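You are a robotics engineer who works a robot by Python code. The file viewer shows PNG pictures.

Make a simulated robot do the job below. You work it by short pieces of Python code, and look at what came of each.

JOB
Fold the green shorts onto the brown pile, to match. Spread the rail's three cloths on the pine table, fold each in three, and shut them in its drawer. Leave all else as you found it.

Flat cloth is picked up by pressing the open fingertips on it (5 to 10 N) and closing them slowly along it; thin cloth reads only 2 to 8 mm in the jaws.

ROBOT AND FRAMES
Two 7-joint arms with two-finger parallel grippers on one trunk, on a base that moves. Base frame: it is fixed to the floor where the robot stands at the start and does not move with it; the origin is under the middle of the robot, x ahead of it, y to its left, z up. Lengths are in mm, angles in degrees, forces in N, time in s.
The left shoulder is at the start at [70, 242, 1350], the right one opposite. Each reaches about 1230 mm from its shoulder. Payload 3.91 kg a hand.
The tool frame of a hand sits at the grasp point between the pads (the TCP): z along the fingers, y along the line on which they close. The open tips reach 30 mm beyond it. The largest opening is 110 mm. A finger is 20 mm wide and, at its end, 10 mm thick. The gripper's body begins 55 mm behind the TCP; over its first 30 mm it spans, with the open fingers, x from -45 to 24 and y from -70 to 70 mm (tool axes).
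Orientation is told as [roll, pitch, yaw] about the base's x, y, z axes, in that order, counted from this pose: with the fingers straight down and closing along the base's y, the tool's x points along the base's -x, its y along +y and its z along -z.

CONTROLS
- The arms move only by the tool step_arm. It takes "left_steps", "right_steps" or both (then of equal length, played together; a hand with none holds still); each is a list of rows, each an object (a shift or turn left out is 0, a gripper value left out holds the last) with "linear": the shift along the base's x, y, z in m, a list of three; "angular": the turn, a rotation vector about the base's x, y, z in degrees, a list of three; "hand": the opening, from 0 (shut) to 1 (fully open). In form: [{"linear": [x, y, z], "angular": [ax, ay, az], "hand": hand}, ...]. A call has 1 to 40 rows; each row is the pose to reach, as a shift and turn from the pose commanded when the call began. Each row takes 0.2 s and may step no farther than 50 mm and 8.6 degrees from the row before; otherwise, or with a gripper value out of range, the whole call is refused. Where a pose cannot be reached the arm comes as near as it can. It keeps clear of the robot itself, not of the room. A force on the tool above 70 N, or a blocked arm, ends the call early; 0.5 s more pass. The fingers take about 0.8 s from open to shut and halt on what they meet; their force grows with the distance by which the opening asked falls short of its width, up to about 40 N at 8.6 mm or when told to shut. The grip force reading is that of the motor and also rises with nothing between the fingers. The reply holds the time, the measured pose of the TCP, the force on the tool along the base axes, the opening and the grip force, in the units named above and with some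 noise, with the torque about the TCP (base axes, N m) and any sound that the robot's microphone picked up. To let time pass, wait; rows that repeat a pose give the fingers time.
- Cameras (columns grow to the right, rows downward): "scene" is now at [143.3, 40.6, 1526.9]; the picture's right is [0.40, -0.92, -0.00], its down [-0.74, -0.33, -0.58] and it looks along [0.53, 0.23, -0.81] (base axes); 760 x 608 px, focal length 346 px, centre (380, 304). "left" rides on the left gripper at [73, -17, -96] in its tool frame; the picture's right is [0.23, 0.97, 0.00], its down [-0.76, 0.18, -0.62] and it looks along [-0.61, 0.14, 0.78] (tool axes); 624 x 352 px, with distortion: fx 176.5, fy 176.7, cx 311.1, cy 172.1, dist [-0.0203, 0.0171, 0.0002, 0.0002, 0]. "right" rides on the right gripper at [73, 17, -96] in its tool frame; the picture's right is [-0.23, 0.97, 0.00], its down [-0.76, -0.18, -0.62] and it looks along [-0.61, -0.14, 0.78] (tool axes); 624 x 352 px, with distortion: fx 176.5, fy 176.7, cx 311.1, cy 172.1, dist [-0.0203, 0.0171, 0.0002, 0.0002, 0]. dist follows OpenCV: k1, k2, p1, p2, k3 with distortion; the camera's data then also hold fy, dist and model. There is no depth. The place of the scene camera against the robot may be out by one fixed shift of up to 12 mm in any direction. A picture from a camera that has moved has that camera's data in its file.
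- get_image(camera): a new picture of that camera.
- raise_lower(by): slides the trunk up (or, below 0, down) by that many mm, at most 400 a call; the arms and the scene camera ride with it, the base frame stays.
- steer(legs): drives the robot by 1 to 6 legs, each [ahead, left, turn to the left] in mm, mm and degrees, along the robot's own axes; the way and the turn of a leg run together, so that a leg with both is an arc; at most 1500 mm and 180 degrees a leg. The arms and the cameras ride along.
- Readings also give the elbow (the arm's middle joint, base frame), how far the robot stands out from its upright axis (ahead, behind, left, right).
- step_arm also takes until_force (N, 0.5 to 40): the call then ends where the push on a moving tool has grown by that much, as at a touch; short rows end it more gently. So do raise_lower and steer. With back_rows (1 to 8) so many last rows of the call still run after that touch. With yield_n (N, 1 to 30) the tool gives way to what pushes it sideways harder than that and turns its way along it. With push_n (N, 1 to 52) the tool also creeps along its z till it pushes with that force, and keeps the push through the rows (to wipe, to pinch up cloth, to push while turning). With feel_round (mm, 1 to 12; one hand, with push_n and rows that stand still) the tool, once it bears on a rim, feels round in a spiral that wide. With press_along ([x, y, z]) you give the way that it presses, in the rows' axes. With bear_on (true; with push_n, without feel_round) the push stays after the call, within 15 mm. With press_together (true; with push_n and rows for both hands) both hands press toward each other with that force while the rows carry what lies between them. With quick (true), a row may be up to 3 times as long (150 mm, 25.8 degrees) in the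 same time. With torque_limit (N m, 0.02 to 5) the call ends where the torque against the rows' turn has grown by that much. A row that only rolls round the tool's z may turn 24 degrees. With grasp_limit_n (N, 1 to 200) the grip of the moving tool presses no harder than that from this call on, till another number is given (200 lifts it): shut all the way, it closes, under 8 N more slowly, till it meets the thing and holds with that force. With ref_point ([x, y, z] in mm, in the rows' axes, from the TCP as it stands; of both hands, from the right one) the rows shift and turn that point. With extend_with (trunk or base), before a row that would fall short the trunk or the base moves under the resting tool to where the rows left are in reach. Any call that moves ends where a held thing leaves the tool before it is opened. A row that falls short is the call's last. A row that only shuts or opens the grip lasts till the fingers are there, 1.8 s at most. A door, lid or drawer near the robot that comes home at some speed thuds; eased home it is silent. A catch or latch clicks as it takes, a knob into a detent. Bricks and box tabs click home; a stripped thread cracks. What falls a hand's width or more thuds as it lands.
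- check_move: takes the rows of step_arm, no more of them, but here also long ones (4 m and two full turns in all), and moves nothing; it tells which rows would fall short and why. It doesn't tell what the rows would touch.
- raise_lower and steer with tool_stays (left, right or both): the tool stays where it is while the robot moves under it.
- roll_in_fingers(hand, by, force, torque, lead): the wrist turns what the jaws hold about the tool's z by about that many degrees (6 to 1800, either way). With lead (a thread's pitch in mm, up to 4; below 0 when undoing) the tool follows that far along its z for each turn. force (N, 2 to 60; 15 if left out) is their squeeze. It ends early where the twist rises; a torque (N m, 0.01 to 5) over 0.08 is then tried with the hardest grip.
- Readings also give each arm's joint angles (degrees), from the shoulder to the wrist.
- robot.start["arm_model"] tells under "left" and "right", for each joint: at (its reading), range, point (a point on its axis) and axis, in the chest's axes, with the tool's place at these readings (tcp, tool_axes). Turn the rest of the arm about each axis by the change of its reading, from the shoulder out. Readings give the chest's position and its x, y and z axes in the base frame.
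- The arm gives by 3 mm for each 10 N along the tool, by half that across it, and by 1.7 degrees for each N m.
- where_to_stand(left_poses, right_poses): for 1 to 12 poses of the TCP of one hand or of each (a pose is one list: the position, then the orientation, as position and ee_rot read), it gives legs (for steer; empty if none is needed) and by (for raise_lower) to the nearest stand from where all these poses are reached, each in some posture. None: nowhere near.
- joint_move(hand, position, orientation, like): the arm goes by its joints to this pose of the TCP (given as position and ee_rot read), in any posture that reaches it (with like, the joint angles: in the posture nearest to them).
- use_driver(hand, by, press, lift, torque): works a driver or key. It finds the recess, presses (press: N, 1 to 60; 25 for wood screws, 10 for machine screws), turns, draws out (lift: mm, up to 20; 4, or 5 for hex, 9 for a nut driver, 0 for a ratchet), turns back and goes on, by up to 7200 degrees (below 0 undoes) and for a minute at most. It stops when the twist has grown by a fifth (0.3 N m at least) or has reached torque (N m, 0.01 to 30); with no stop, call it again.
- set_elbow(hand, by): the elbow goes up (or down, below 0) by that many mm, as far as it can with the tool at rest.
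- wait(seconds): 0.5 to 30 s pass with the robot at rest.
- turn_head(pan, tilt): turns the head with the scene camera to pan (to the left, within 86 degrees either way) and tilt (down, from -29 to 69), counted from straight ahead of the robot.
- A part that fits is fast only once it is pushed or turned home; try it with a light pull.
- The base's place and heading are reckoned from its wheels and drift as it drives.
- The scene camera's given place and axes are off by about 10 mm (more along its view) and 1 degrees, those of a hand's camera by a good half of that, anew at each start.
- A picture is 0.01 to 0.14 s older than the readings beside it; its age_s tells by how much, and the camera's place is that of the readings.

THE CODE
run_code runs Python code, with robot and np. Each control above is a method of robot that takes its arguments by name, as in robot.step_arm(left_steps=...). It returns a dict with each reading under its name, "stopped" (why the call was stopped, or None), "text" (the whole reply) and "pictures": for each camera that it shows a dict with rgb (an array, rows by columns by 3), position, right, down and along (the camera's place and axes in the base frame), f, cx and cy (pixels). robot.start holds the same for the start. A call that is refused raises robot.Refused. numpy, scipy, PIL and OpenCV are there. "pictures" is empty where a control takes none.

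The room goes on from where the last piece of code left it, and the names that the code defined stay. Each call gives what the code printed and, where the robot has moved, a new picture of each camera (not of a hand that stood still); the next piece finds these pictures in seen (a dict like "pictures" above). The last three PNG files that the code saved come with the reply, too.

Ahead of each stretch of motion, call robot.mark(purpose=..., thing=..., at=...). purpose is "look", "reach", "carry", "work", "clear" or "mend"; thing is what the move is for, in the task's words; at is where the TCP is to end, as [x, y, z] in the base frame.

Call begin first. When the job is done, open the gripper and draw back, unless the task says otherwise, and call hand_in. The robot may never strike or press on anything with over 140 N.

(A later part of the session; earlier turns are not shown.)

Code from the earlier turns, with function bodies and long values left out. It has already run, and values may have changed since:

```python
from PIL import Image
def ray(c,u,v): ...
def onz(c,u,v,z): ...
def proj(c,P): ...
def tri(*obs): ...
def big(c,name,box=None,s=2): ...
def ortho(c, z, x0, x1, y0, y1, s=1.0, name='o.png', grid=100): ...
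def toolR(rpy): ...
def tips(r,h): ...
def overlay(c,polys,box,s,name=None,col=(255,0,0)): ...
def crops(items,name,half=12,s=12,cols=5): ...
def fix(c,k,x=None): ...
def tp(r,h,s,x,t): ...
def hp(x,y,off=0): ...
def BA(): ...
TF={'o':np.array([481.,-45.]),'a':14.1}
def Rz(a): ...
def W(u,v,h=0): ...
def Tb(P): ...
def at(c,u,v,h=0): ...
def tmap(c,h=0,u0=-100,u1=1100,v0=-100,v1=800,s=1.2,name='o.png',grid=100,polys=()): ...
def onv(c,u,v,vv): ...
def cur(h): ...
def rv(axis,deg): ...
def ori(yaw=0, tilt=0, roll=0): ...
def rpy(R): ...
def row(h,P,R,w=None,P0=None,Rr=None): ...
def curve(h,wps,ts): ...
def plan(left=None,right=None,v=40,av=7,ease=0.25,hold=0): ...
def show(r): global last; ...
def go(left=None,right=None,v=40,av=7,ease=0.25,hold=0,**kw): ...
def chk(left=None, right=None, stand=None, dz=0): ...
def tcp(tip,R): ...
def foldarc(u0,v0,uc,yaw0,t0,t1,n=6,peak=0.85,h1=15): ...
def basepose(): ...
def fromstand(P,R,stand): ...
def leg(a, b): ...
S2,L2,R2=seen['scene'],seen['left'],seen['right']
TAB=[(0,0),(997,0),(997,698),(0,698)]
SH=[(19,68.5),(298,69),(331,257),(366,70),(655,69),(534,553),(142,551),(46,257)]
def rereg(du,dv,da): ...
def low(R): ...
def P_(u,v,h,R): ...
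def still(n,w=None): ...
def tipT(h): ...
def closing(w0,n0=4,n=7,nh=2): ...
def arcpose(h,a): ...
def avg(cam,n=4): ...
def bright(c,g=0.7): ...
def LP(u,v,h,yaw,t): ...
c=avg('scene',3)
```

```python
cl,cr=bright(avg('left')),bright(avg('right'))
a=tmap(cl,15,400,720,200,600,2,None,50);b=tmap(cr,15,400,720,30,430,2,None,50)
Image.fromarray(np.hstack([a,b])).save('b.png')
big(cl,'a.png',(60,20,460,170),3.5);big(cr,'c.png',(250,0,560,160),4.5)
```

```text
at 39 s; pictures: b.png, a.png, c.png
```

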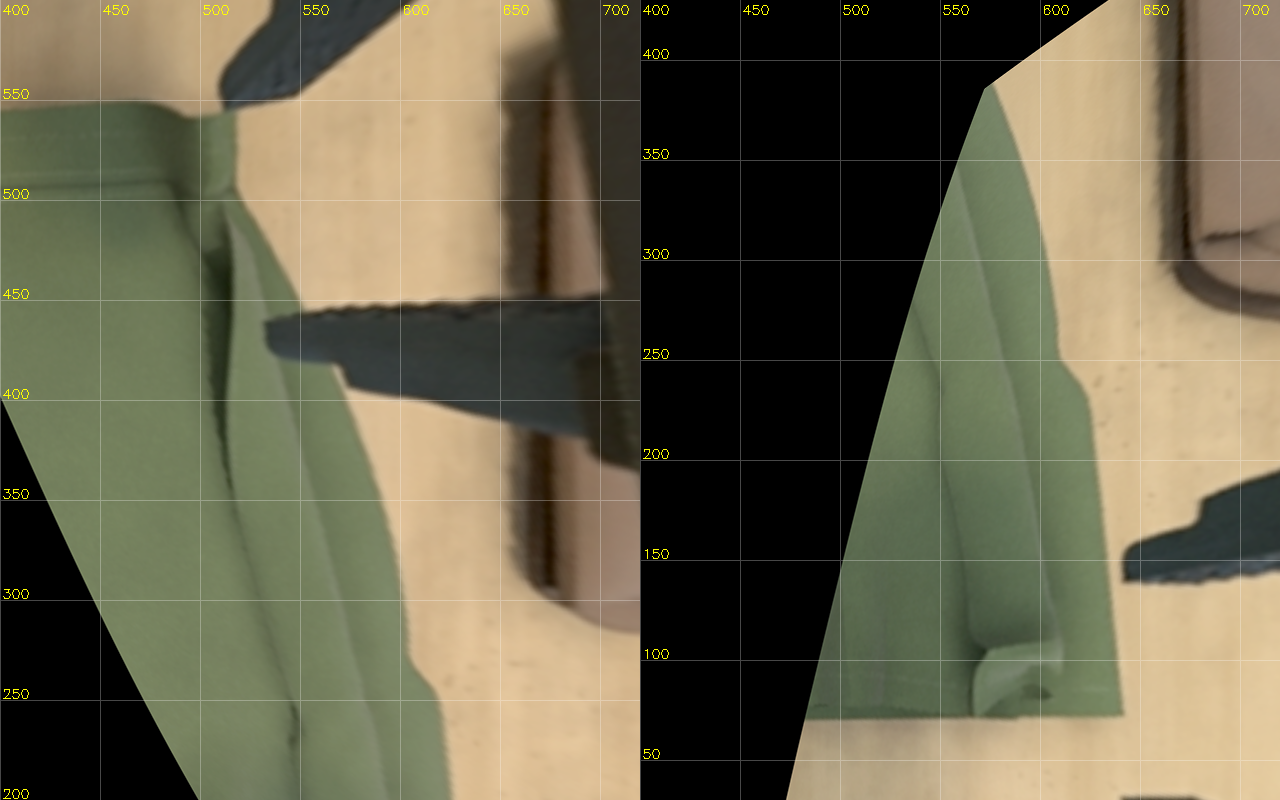

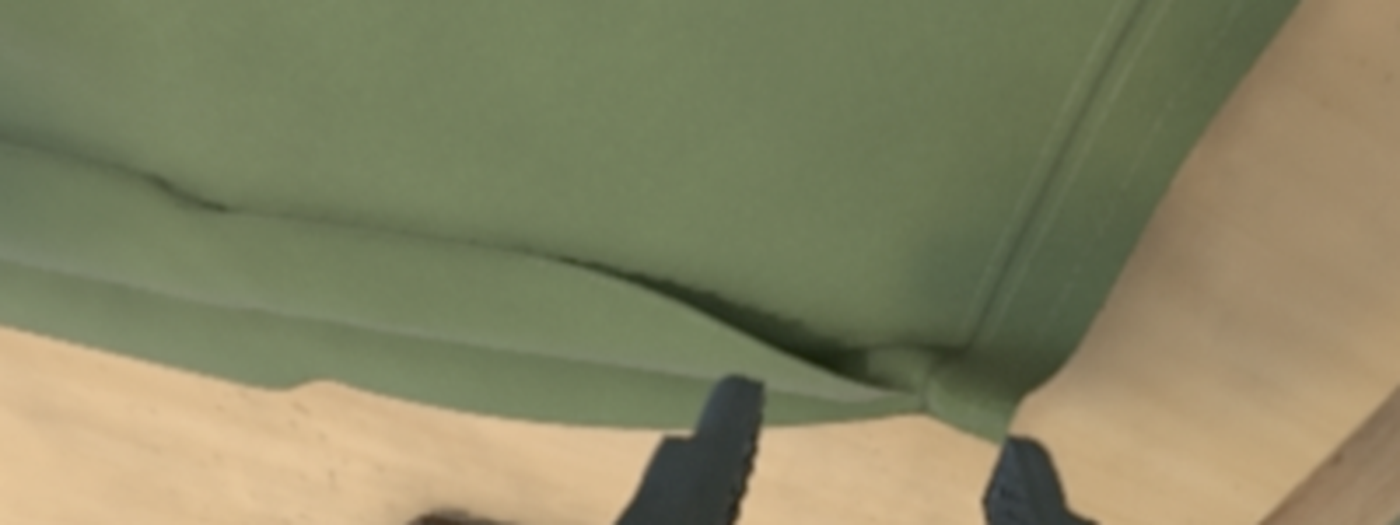

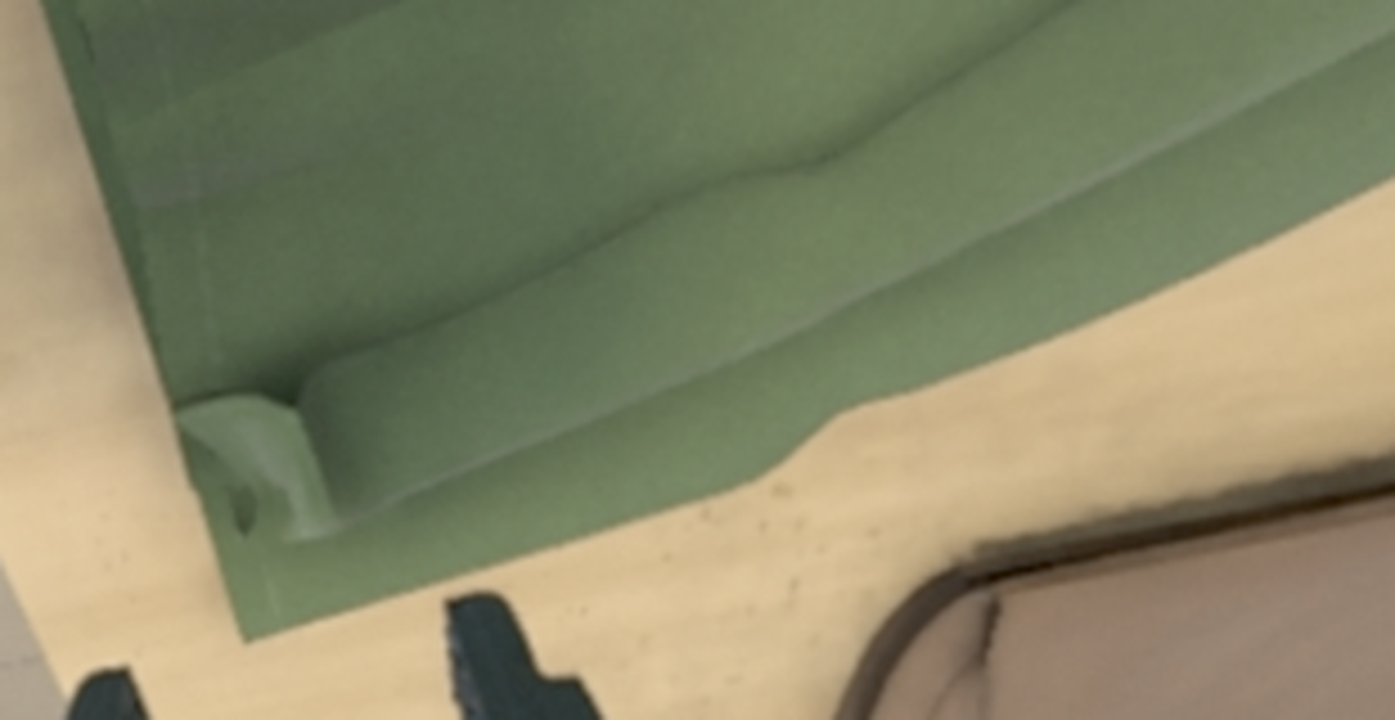

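```python
Rb=ori(-35,22)
def BP(u,v,h,R=Rb):
    lo=abs(R[2,0])*10+abs(R[2,1])*10
    return (tcp(W(u,v,h+lo),R),R,0)
robot.mark(purpose="mend",thing="green shorts",at=[float(x) for x in BP(575,325,13)[0]])
Rr=ori(0,0)
go(left=[BP(478,455,60,ori(-20,15)),BP(482,448,14)],right=[(P_(520,20,150,Rr),Rr,55),(P_(450,-30,160,Rr),Rr,55)],v=35)
go(left=[BP(512,438,13),BP(545,415,13),BP(566,360,13),BP(578,320,13)],v=14,ease=0.15)
c=avg('scene',3);big(bright(c),'a.png',(280,190,500,325),6)
```

```text
t 42.1 stopped: None
  left T [472.7 454.4  45.8] rot [  0.2 -22.3 -35.2] F [0.3, -0.3, 1.7] w 0.0 g 28.7 elb [-91. 564. 249.] q [ 42.  40. -48.  80.  64. -69. -25.]
  right T [450.4 -29.6 189.9] rot [-0.2 -0.1  0.1] F [0.1, 0.0, 0.2] w 53.6 g 0.1 elb [ 301. -511.  448.] q [ 76.  41. -90. 104.  77. -84.  78.]
  base [189.3, -194.6, 29.6] chest z 1348.2 out [940.0, 270.0, 670.0, 650.0] ["left joints allow a turn about the tool's z of: [150.0, -240.0]", "right joints allow a turn about the tool's z of: [100.0, -250.0]"]
t 46.0 stopped: None
  left T [569.6 326.5  44.5] rot [ -0.1 -21.8 -35.2] F [0.3, -0.4, 1.4] w 0.0 g 28.6 elb [ 13. 474. 239.] q [ 49.  26. -51.  70.  57. -71. -20.]
  right T [451.  -30.1 189.9] rot [-0.1  0.   0.1] F [0.1, 0.2, -0.2] w 53.6 g 0.1 elb [ 301. -510.  449.] q [ 76.  41. -90. 104.  77. -84.  78.]
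  base [189.3, -194.6, 29.6] chest z 1348.2 out [1000.0, 270.0, 550.0, 650.0] ["left joints allow a turn about the tool's z of: [150.0, -230.0]"]
at 46 s; pictures: scene, right, left, a.png
```

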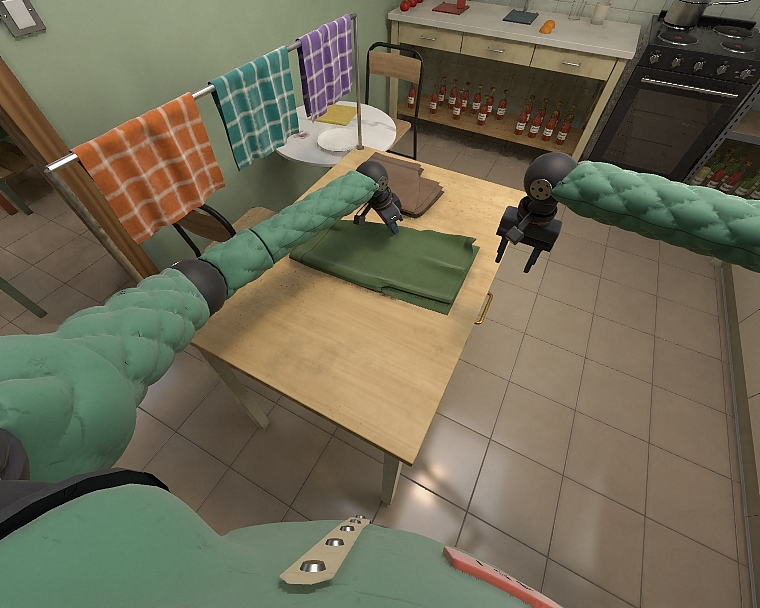

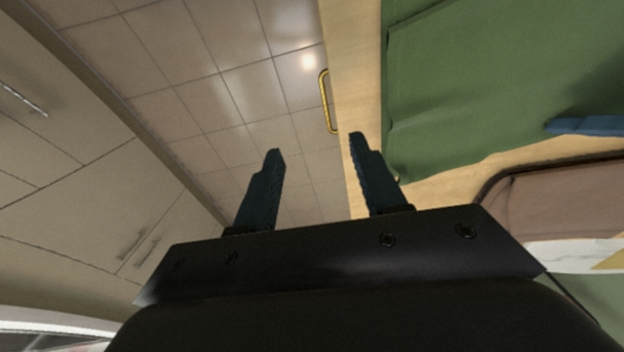

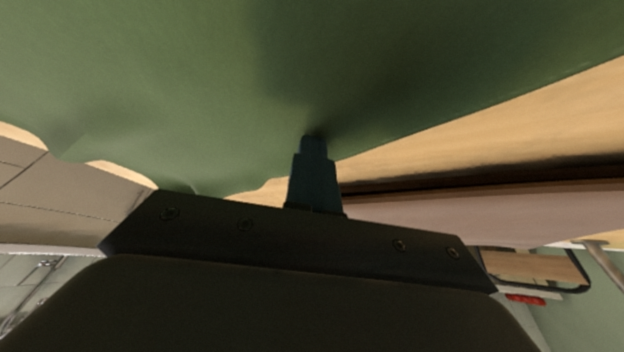

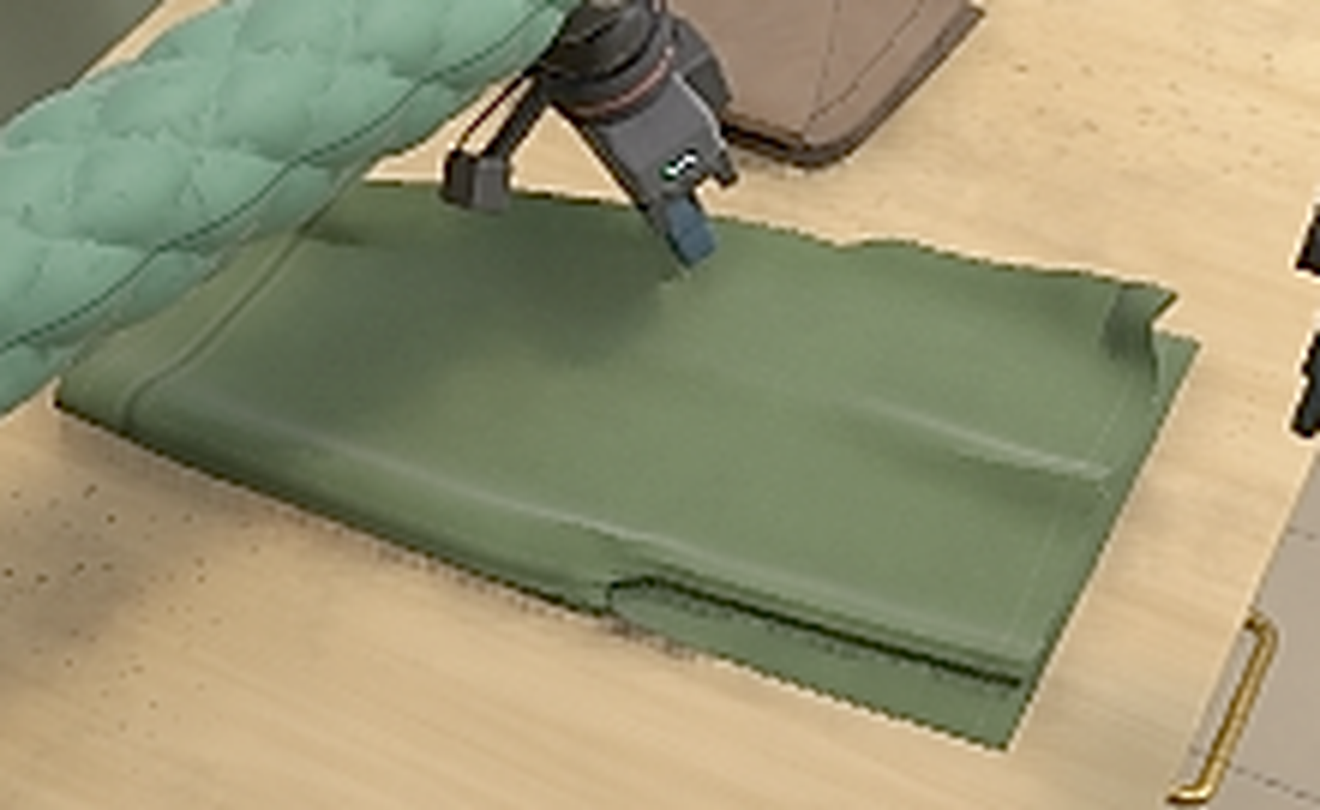

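```python
cr=bright(avg('right'));S3=c;R3=cr
big(cr,'a.png',(300,0,624,240),4)
a=tmap(bright(c),10,300,720,0,600,1.6,None,50);b=tmap(cr,10,300,720,0,600,1.6,None,50)
Image.fromarray(np.hstack([a,b])).save('b.png')
# pile height: corners seen from two stands
big(fix(S2,'scene'),'c.png',(330,140,460,230),10)
```

```text
at 46 s; pictures: a.png, b.png, c.png
```

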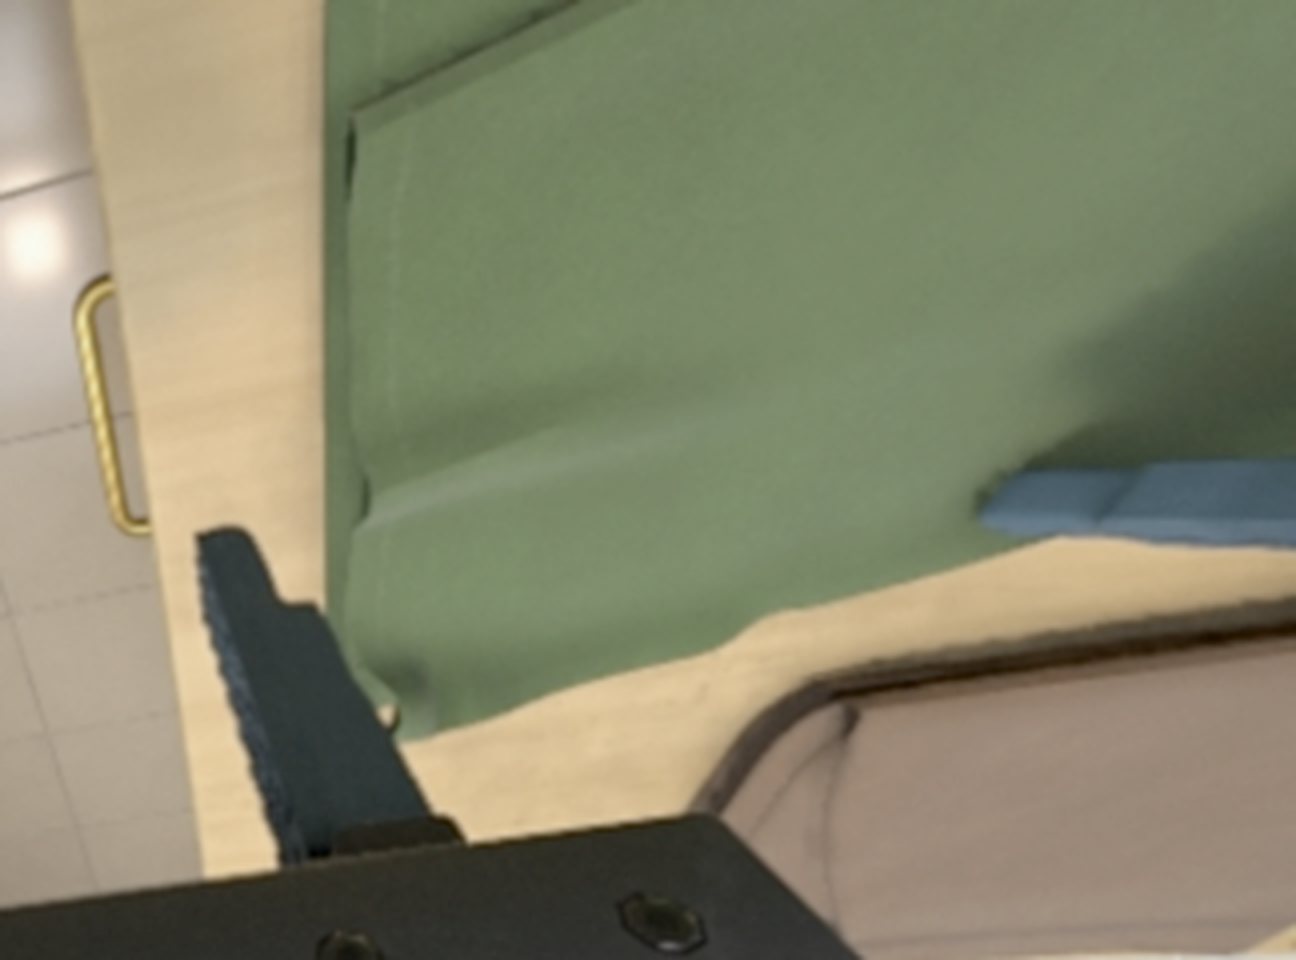

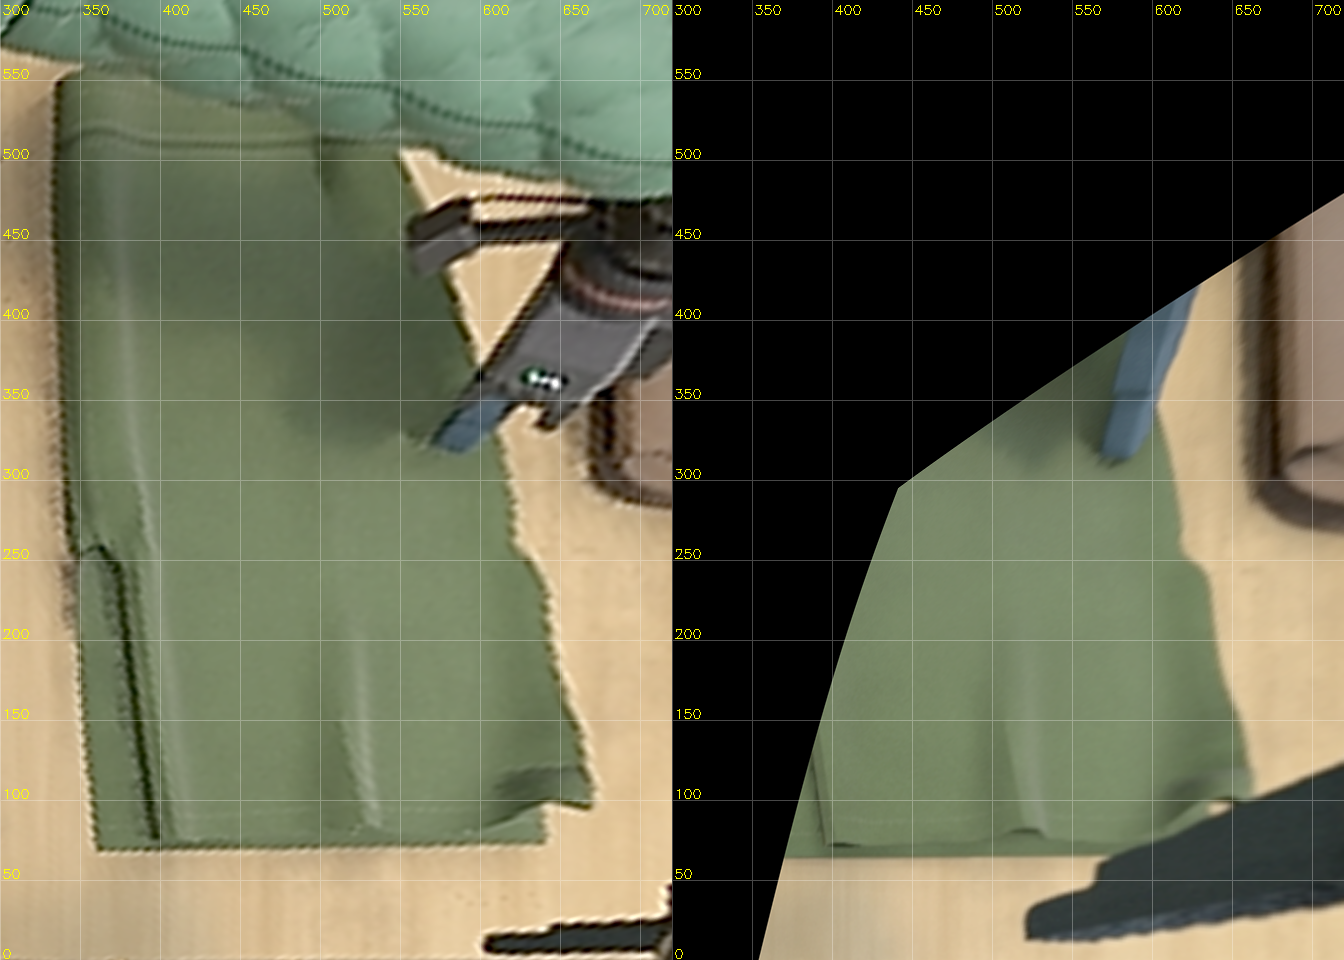

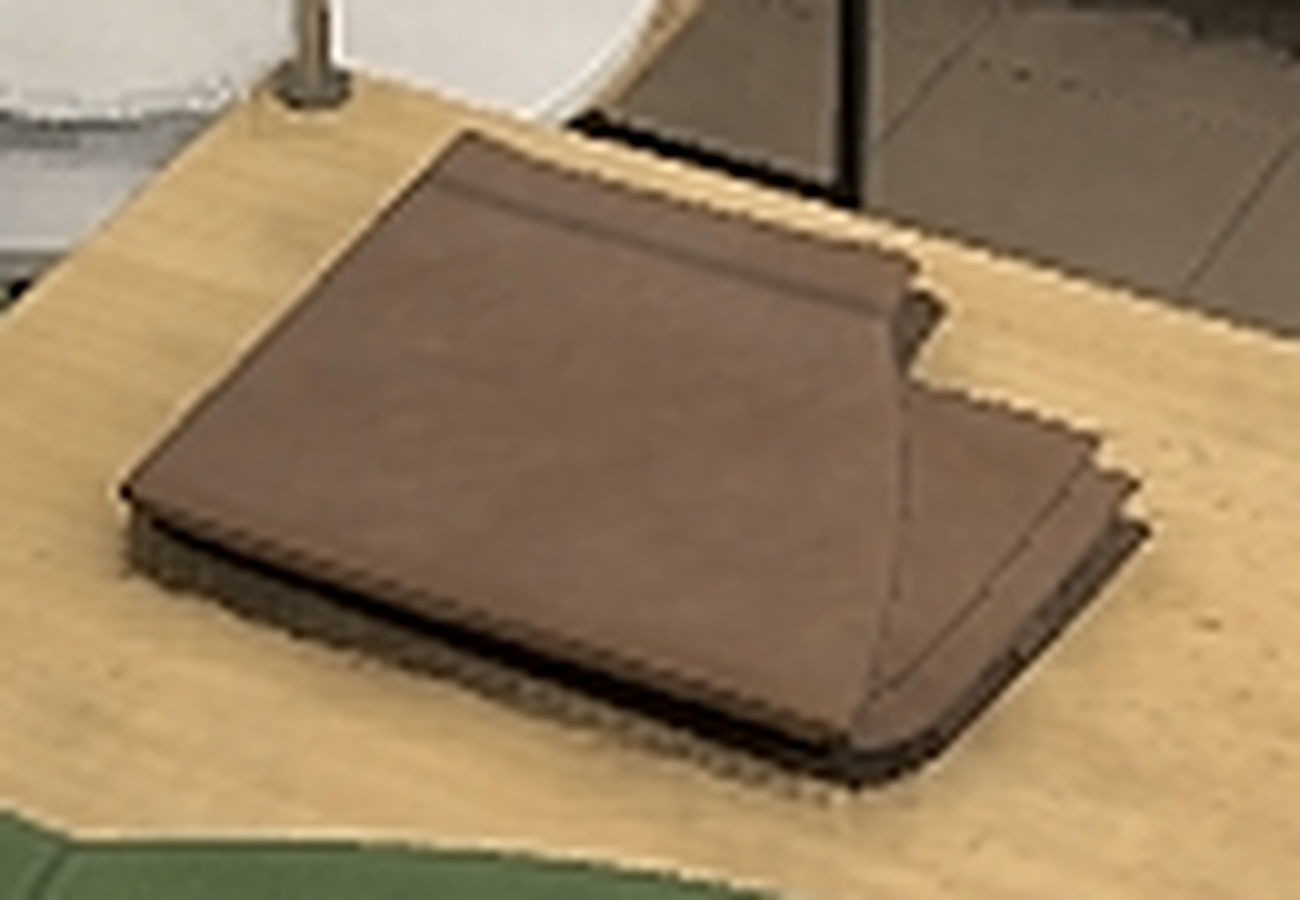

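```python
print(basepose())
stand=(620,-365,65)
Rp=ori(180,15)
PL,RL=fromstand(P_(430,290,125,Rp),Rp,stand);PR,RR=fromstand(P_(630,270,125,Rp),Rp,stand)
print(Tb(PL),Tb(PR))
l=[BP(575,322,55)[:2]+(0,),(W(330,380,150),ori(45,12),40),(PL,RL,75)]
r_=[(W(440,-15,190),ori(5,0),55),(W(320,130,175),ori(65,8),65),(PR,RR,75)]
pl=plan(l,r_,v=42,av=7.8);print(len(pl['left_steps']),robot.check_move(**pl)['text'])
```

```text
(np.float64(-317.66089692749927), np.float64(-80.55069138191386), 14.600000000000001)
[ 70.9 477.4 156.6] [182.9 310.5 156.6]
27 every row is in reach
at 46 s; pictures: scene
```

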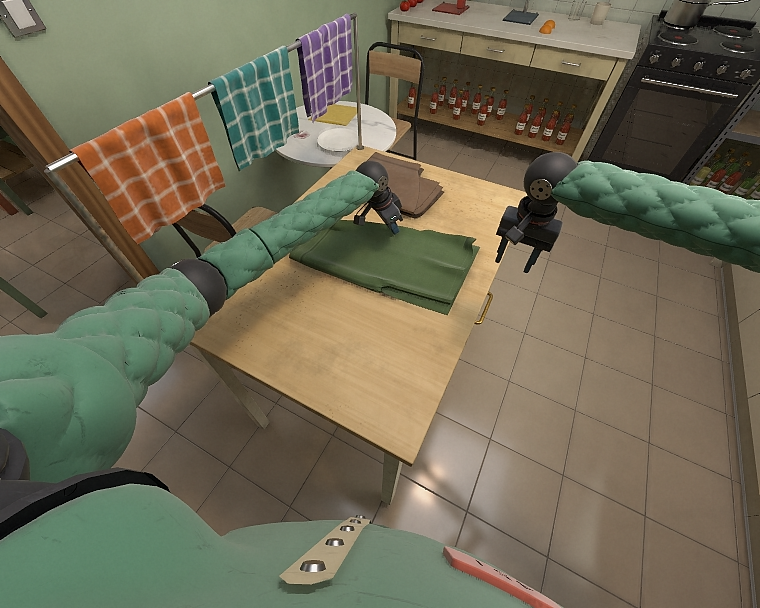

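```python
robot.mark(purpose="reach",thing="green shorts",at=[float(x) for x in P_(630,270,125,Rp)])
show(robot.step_arm(**pl))
b=basepose();m=(-185,-385,22)
lg=[leg(b,m),leg(m,stand)];print(lg)
show(robot.steer(legs=lg))
print(basepose())
```

```text
t 52.8 stopped: None
  left T [ 70.1 477.7 156.1] rot [  0.3 -14.9 129.8] F [-0.4, 0.2, -0.4] w 74.9 g 0.0 elb [-343.  677.  361.] q [  19.   69.  -36.  128.   60. -104.  162.]
  right T [182.1 311.8 156.4] rot [ -0.1 -15.2 129.5] F [0.4, 0.3, -0.2] w 75.6 g 0.1 elb [ 330. -214.  412.] q [ 75.   9. -97. 101.  79. -69. -22.]
  base [189.2, -194.6, 29.6] chest z 1349.2 out [690.0, 270.0, 840.0, 360.0] ["left joints allow a turn about the tool's z of: [340.0, -10.0]", "right joints allow a turn about the tool's z of: [200.0, -150.0]"]
[[30.461597510234824, -330.9913561219625, 7.399999999999999], [611.9541704030773, -552.4929993183616, 43.0]]
t 60.5 stopped: None
  left T [402.5 290.  156.3] rot [   0.3  -14.9 -178.8] F [-0.2, -0.2, -0.3] w 74.9 g 0.1 elb [-12.  92. 362.] q [  19.   69.  -36.  128.   60. -104.  162.]
  right T [602.  273.9 156.4] rot [  -0.1  -15.2 -179. ] F [-0.1, 0.3, -0.3] w 75.6 g 0.0 elb [1105.   62.  412.] q [ 75.   9. -97. 101.  79. -69. -22.]
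  base [1144.9, -228.7, 81.0] chest z 1349.1 out [690.0, 270.0, 840.0, 360.0] 
(np.float64(596.5520932363384), np.float64(-360.8162415583399), 66.0)
at 60 s; pictures: scene, right, left
```

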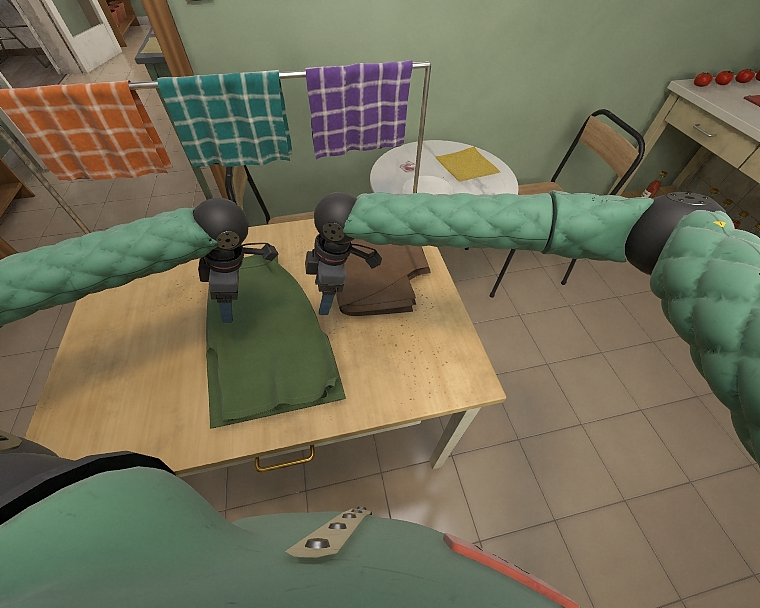

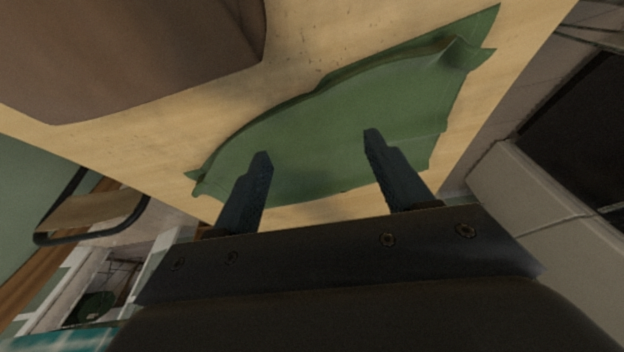

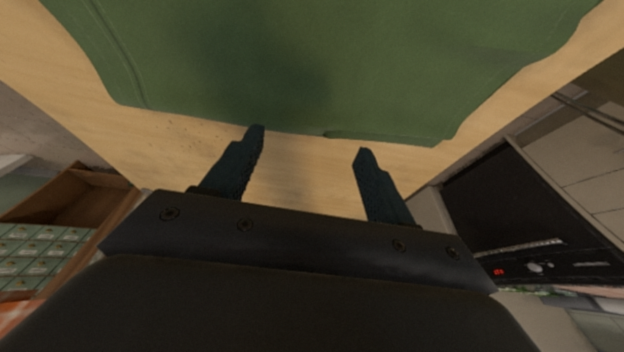

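```python
c=avg('scene',4);S4=c;cr=avg('right');cl=avg('left')
tmap(c,1,polys=[TAB],name='a.png')
big(bright(c),'b.png',(190,240,440,440),5.5)
big(bright(cr),'c.png',(160,0,520,230),4)
```

```text
at 60 s; pictures: a.png, b.png, c.png
```

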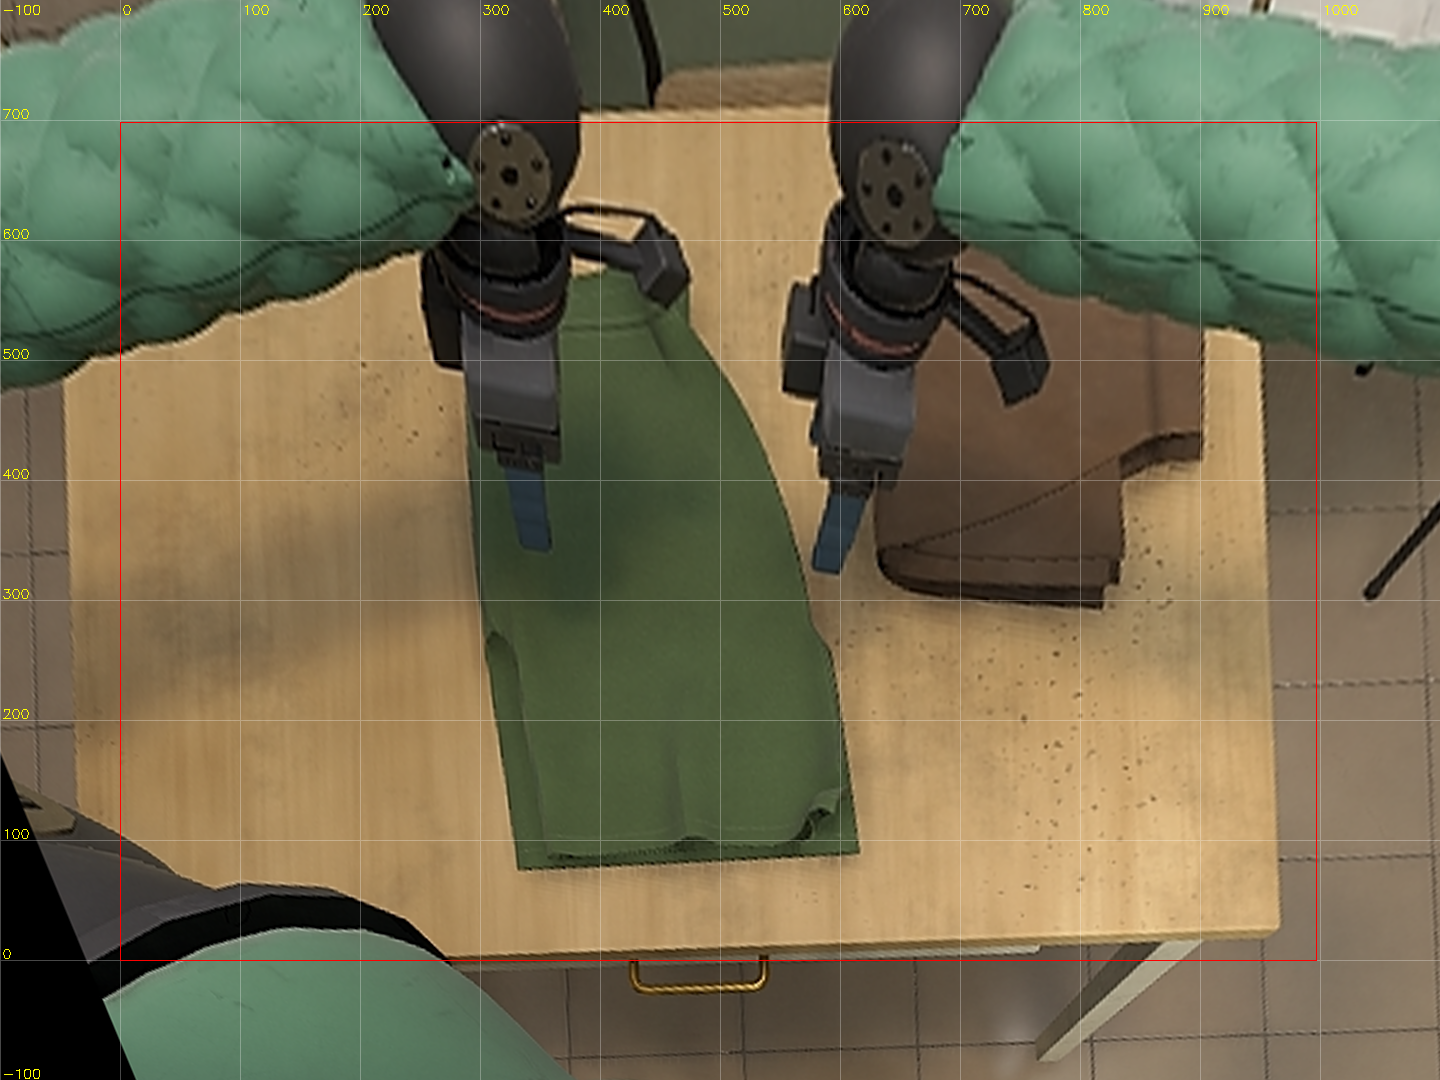

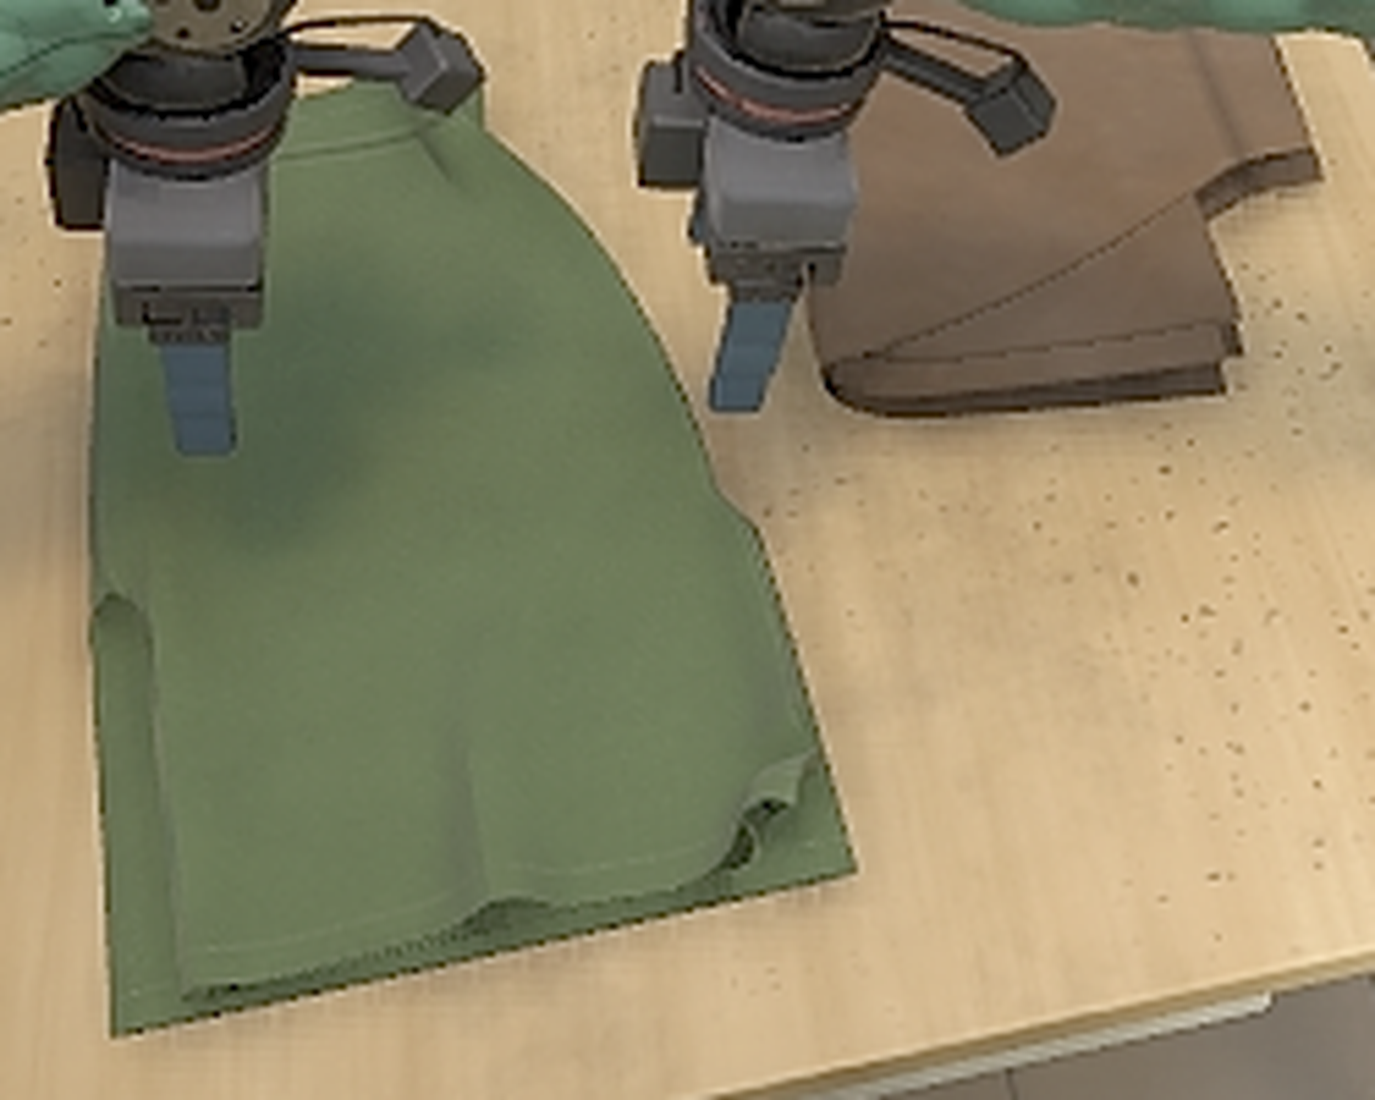

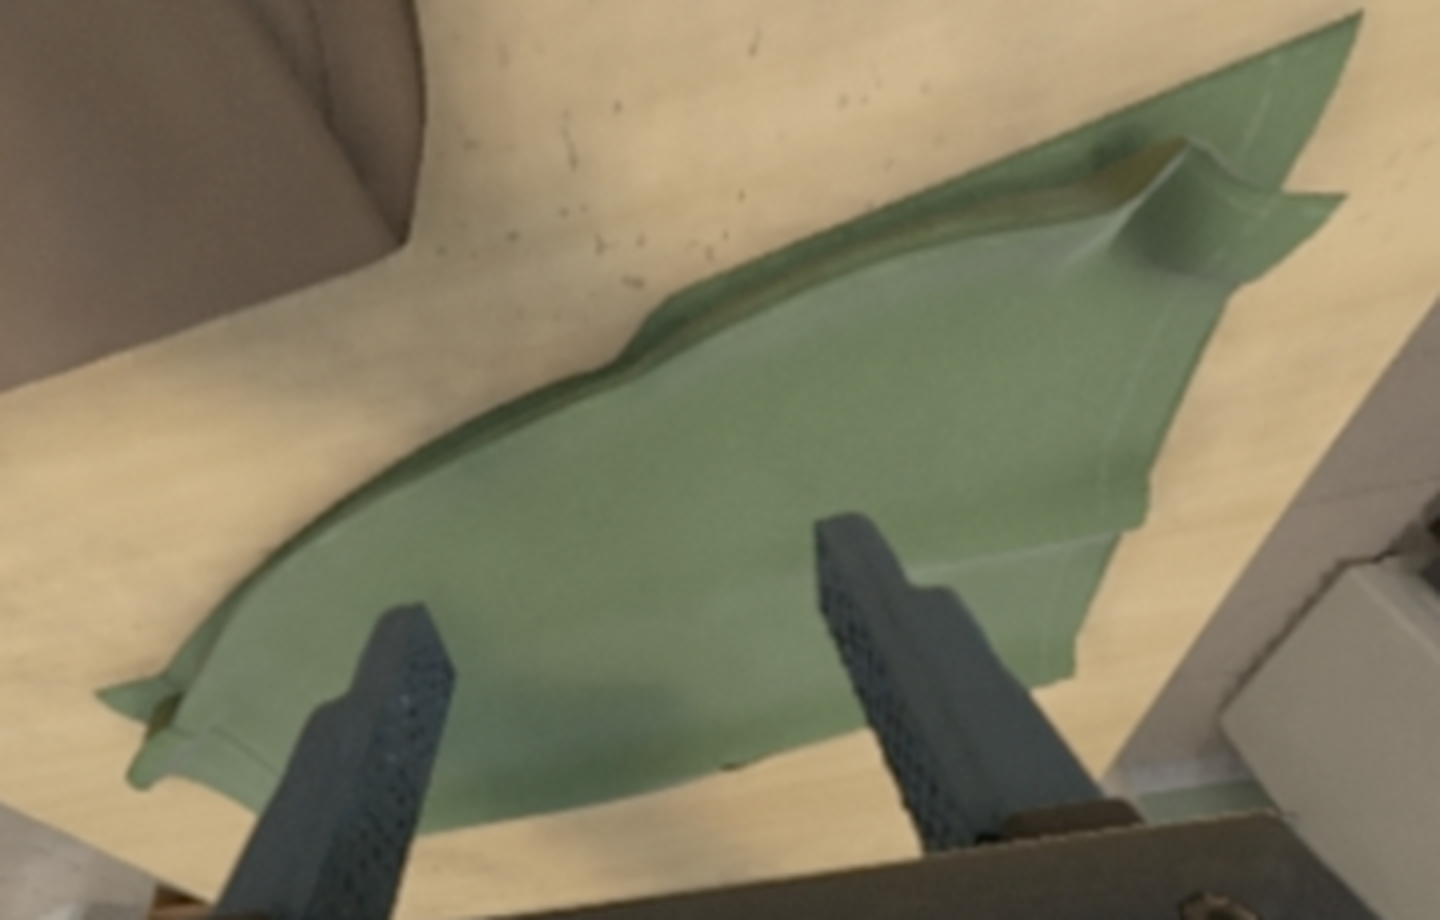

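```python
def toT(c):
    d=dict(c);d['position']=Tb(c['position'])
    for k in ('right','down','along'): d[k]=np.array(c[k])@Rz(TF['a'])
    return d
def frT(c):
    d=dict(c);d['position']=W(*c['position'])
    for k in ('right','down','along'): d[k]=Rz(TF['a'])@np.array(c[k])
    return d
T2=toT(fix(S2,'scene'));TR3=toT(R3)
rereg(-32.5,-8,1.9);TAB=[(0,0),(1000,0),(1000,698),(0,698)]
T4=toT(S4);TR4=toT(cr)
print(basepose())
pts={'waist outer top':((330+91.8,140+26.5),(190+1314/5.5-.5,240+150/5.5-.5)),
     'hem outer top':((330+109.8,140+43.5),(190+1232/5.5-.5,240+320/5.5-.5)),
     'hem outer 2':((330+113.6,140+48.3),(190+1243/5.5-.5,240+354/5.5-.5)),
     'hem outer low':((330+115,140+53),(190+1225/5.5-.5,240+393/5.5-.5)),
     'fold outer':((330+85,140+73),(190+828/5.5-.5,240+364/5.5-.5))}
for n,(a,b) in pts.items(): print(n,tri((T2,a[0]-.5,a[1]-.5),(T4,*b)))
a=tmap(frT(T2),32,600,1020,230,680,1.6,None,50);b=tmap(S4,32,600,1020,230,680,1.6,None,50)
Image.fromarray(np.hstack([a,b])).save('a.png')
a=tmap(bright(S4),10,300,700,30,600,1.15,None,50);b=tmap(bright(cr),8,300,700,30,600,1.15,None,50);d=tmap(bright(avg('left')),12,300,700,30,600,1.15,None,50)
Image.fromarray(np.hstack([a,b,d])).save('b.png')
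```

```text
(np.float64(617.0085649964366), np.float64(-373.4786031801686), 64.1)
waist outer top (array([941.7, 399.4,  20.6]), [1.3, 1.3])
hem outer top (array([869. , 298.9,  23.8]), [1.1, 1.1])
hem outer 2 (array([871.6, 284.8,  10. ]), [1.6, 1.6])
hem outer low (array([860.2, 272.6,   0.5]), [0.2, 0.2])
fold outer (array([677.2, 308.9,  26.1]), [0.8, 0.8])
at 60 s; pictures: a.png, b.png
```

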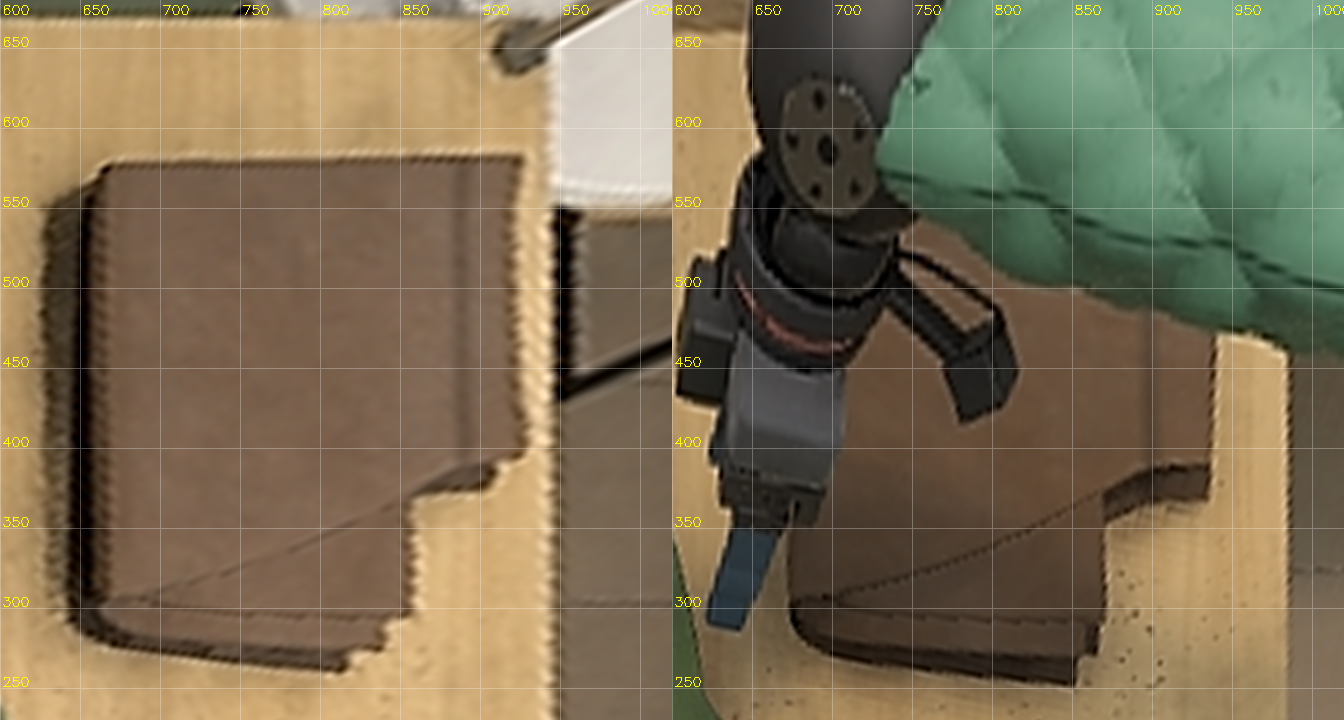

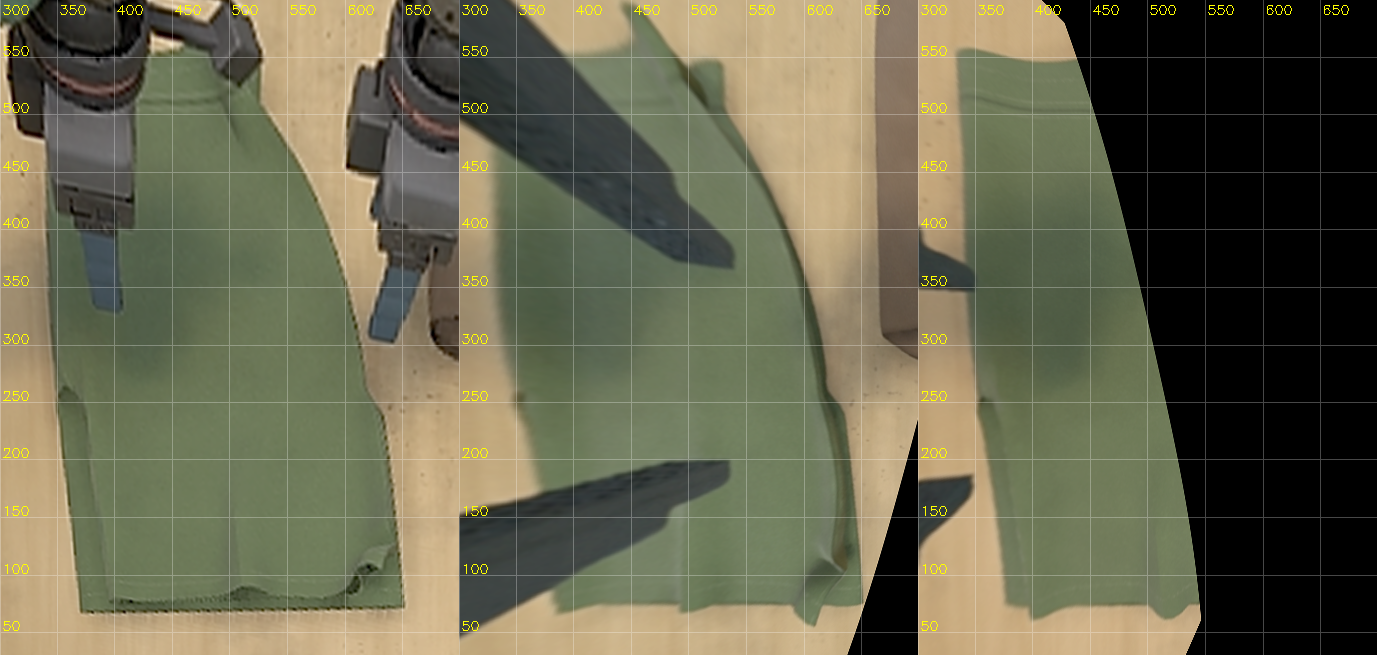

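```python
Rp=ori(179,15)
l=[(P_(392,288,55,Rp),Rp,78),(P_(388,288,13,Rp),Rp,78)];r_=[(P_(592,285,55,Rp),Rp,78),(P_(584,288,13,Rp),Rp,78)]
pl=plan(l,r_,v=26,ease=0.5);t=robot.check_move(**pl)['text'];print(t)
if t.startswith('every'):
    robot.mark(purpose="reach",thing="green shorts",at=[float(x) for x in P_(584,288,8,Rp)])
    show(robot.step_arm(**pl))
    show(robot.step_arm(left_steps=still(7),right_steps=still(7),push_n=9,press_along=[0,0,-1]))
    print(tipT('left'),tipT('right'))
```

```text
every row is in reach
t 62.4 stopped: None
  left T [395.4 287.2  44.9] rot [   0.   -14.8 -181.1] F [-0.3, -0.3, -0.1] w 78.1 g 0.1 elb [  6.  71. 360.] q [ 10.  70. -39. 121.  52. -92. 158.]
  right T [591.9 287.7  44.9] rot [   0.1  -15.2 -181. ] F [-0.4, 0.2, -0.1] w 78.8 g 0.0 elb [1071.   43.  348.] q [  68.    2. -101.   89.   74.  -64.  -26.]
  base [1144.7, -228.9, 81.0] chest z 1350.0 out [680.0, 270.0, 850.0, 310.0] ["left joints allow a turn about the tool's z of: [330.0, -40.0]", "right joints allow a turn about the tool's z of: [220.0, -140.0]"]
t 64.2 stopped: None
  left T [396.3 287.4  38.3] rot [   0.1  -14.8 -181. ] F [-0.4, -0.6, 9.6] w 78.1 g 0.3 elb [  9.  70. 354.] q [ 10.  70. -39. 120.  52. -91. 158.]
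  right T [591.6 287.8  38.6] rot [   0.  -15. -181.] F [0.4, 0.2, 9.8] w 76.0 g 2.0 elb [1068.   43.  344.] q [  68.    2. -101.   88.   74.  -64.  -26.]
  base [1144.7, -228.9, 81.0] chest z 1350.2 out [680.0, 270.0, 840.0, 310.0] ["left joints allow a turn about the tool's z of: [330.0, -40.0]", "right joints allow a turn about the tool's z of: [220.0, -140.0]"]
[388.6 287.5   6.7] [583.9 287.9   7. ]
at 64 s; pictures: scene, right, left
```

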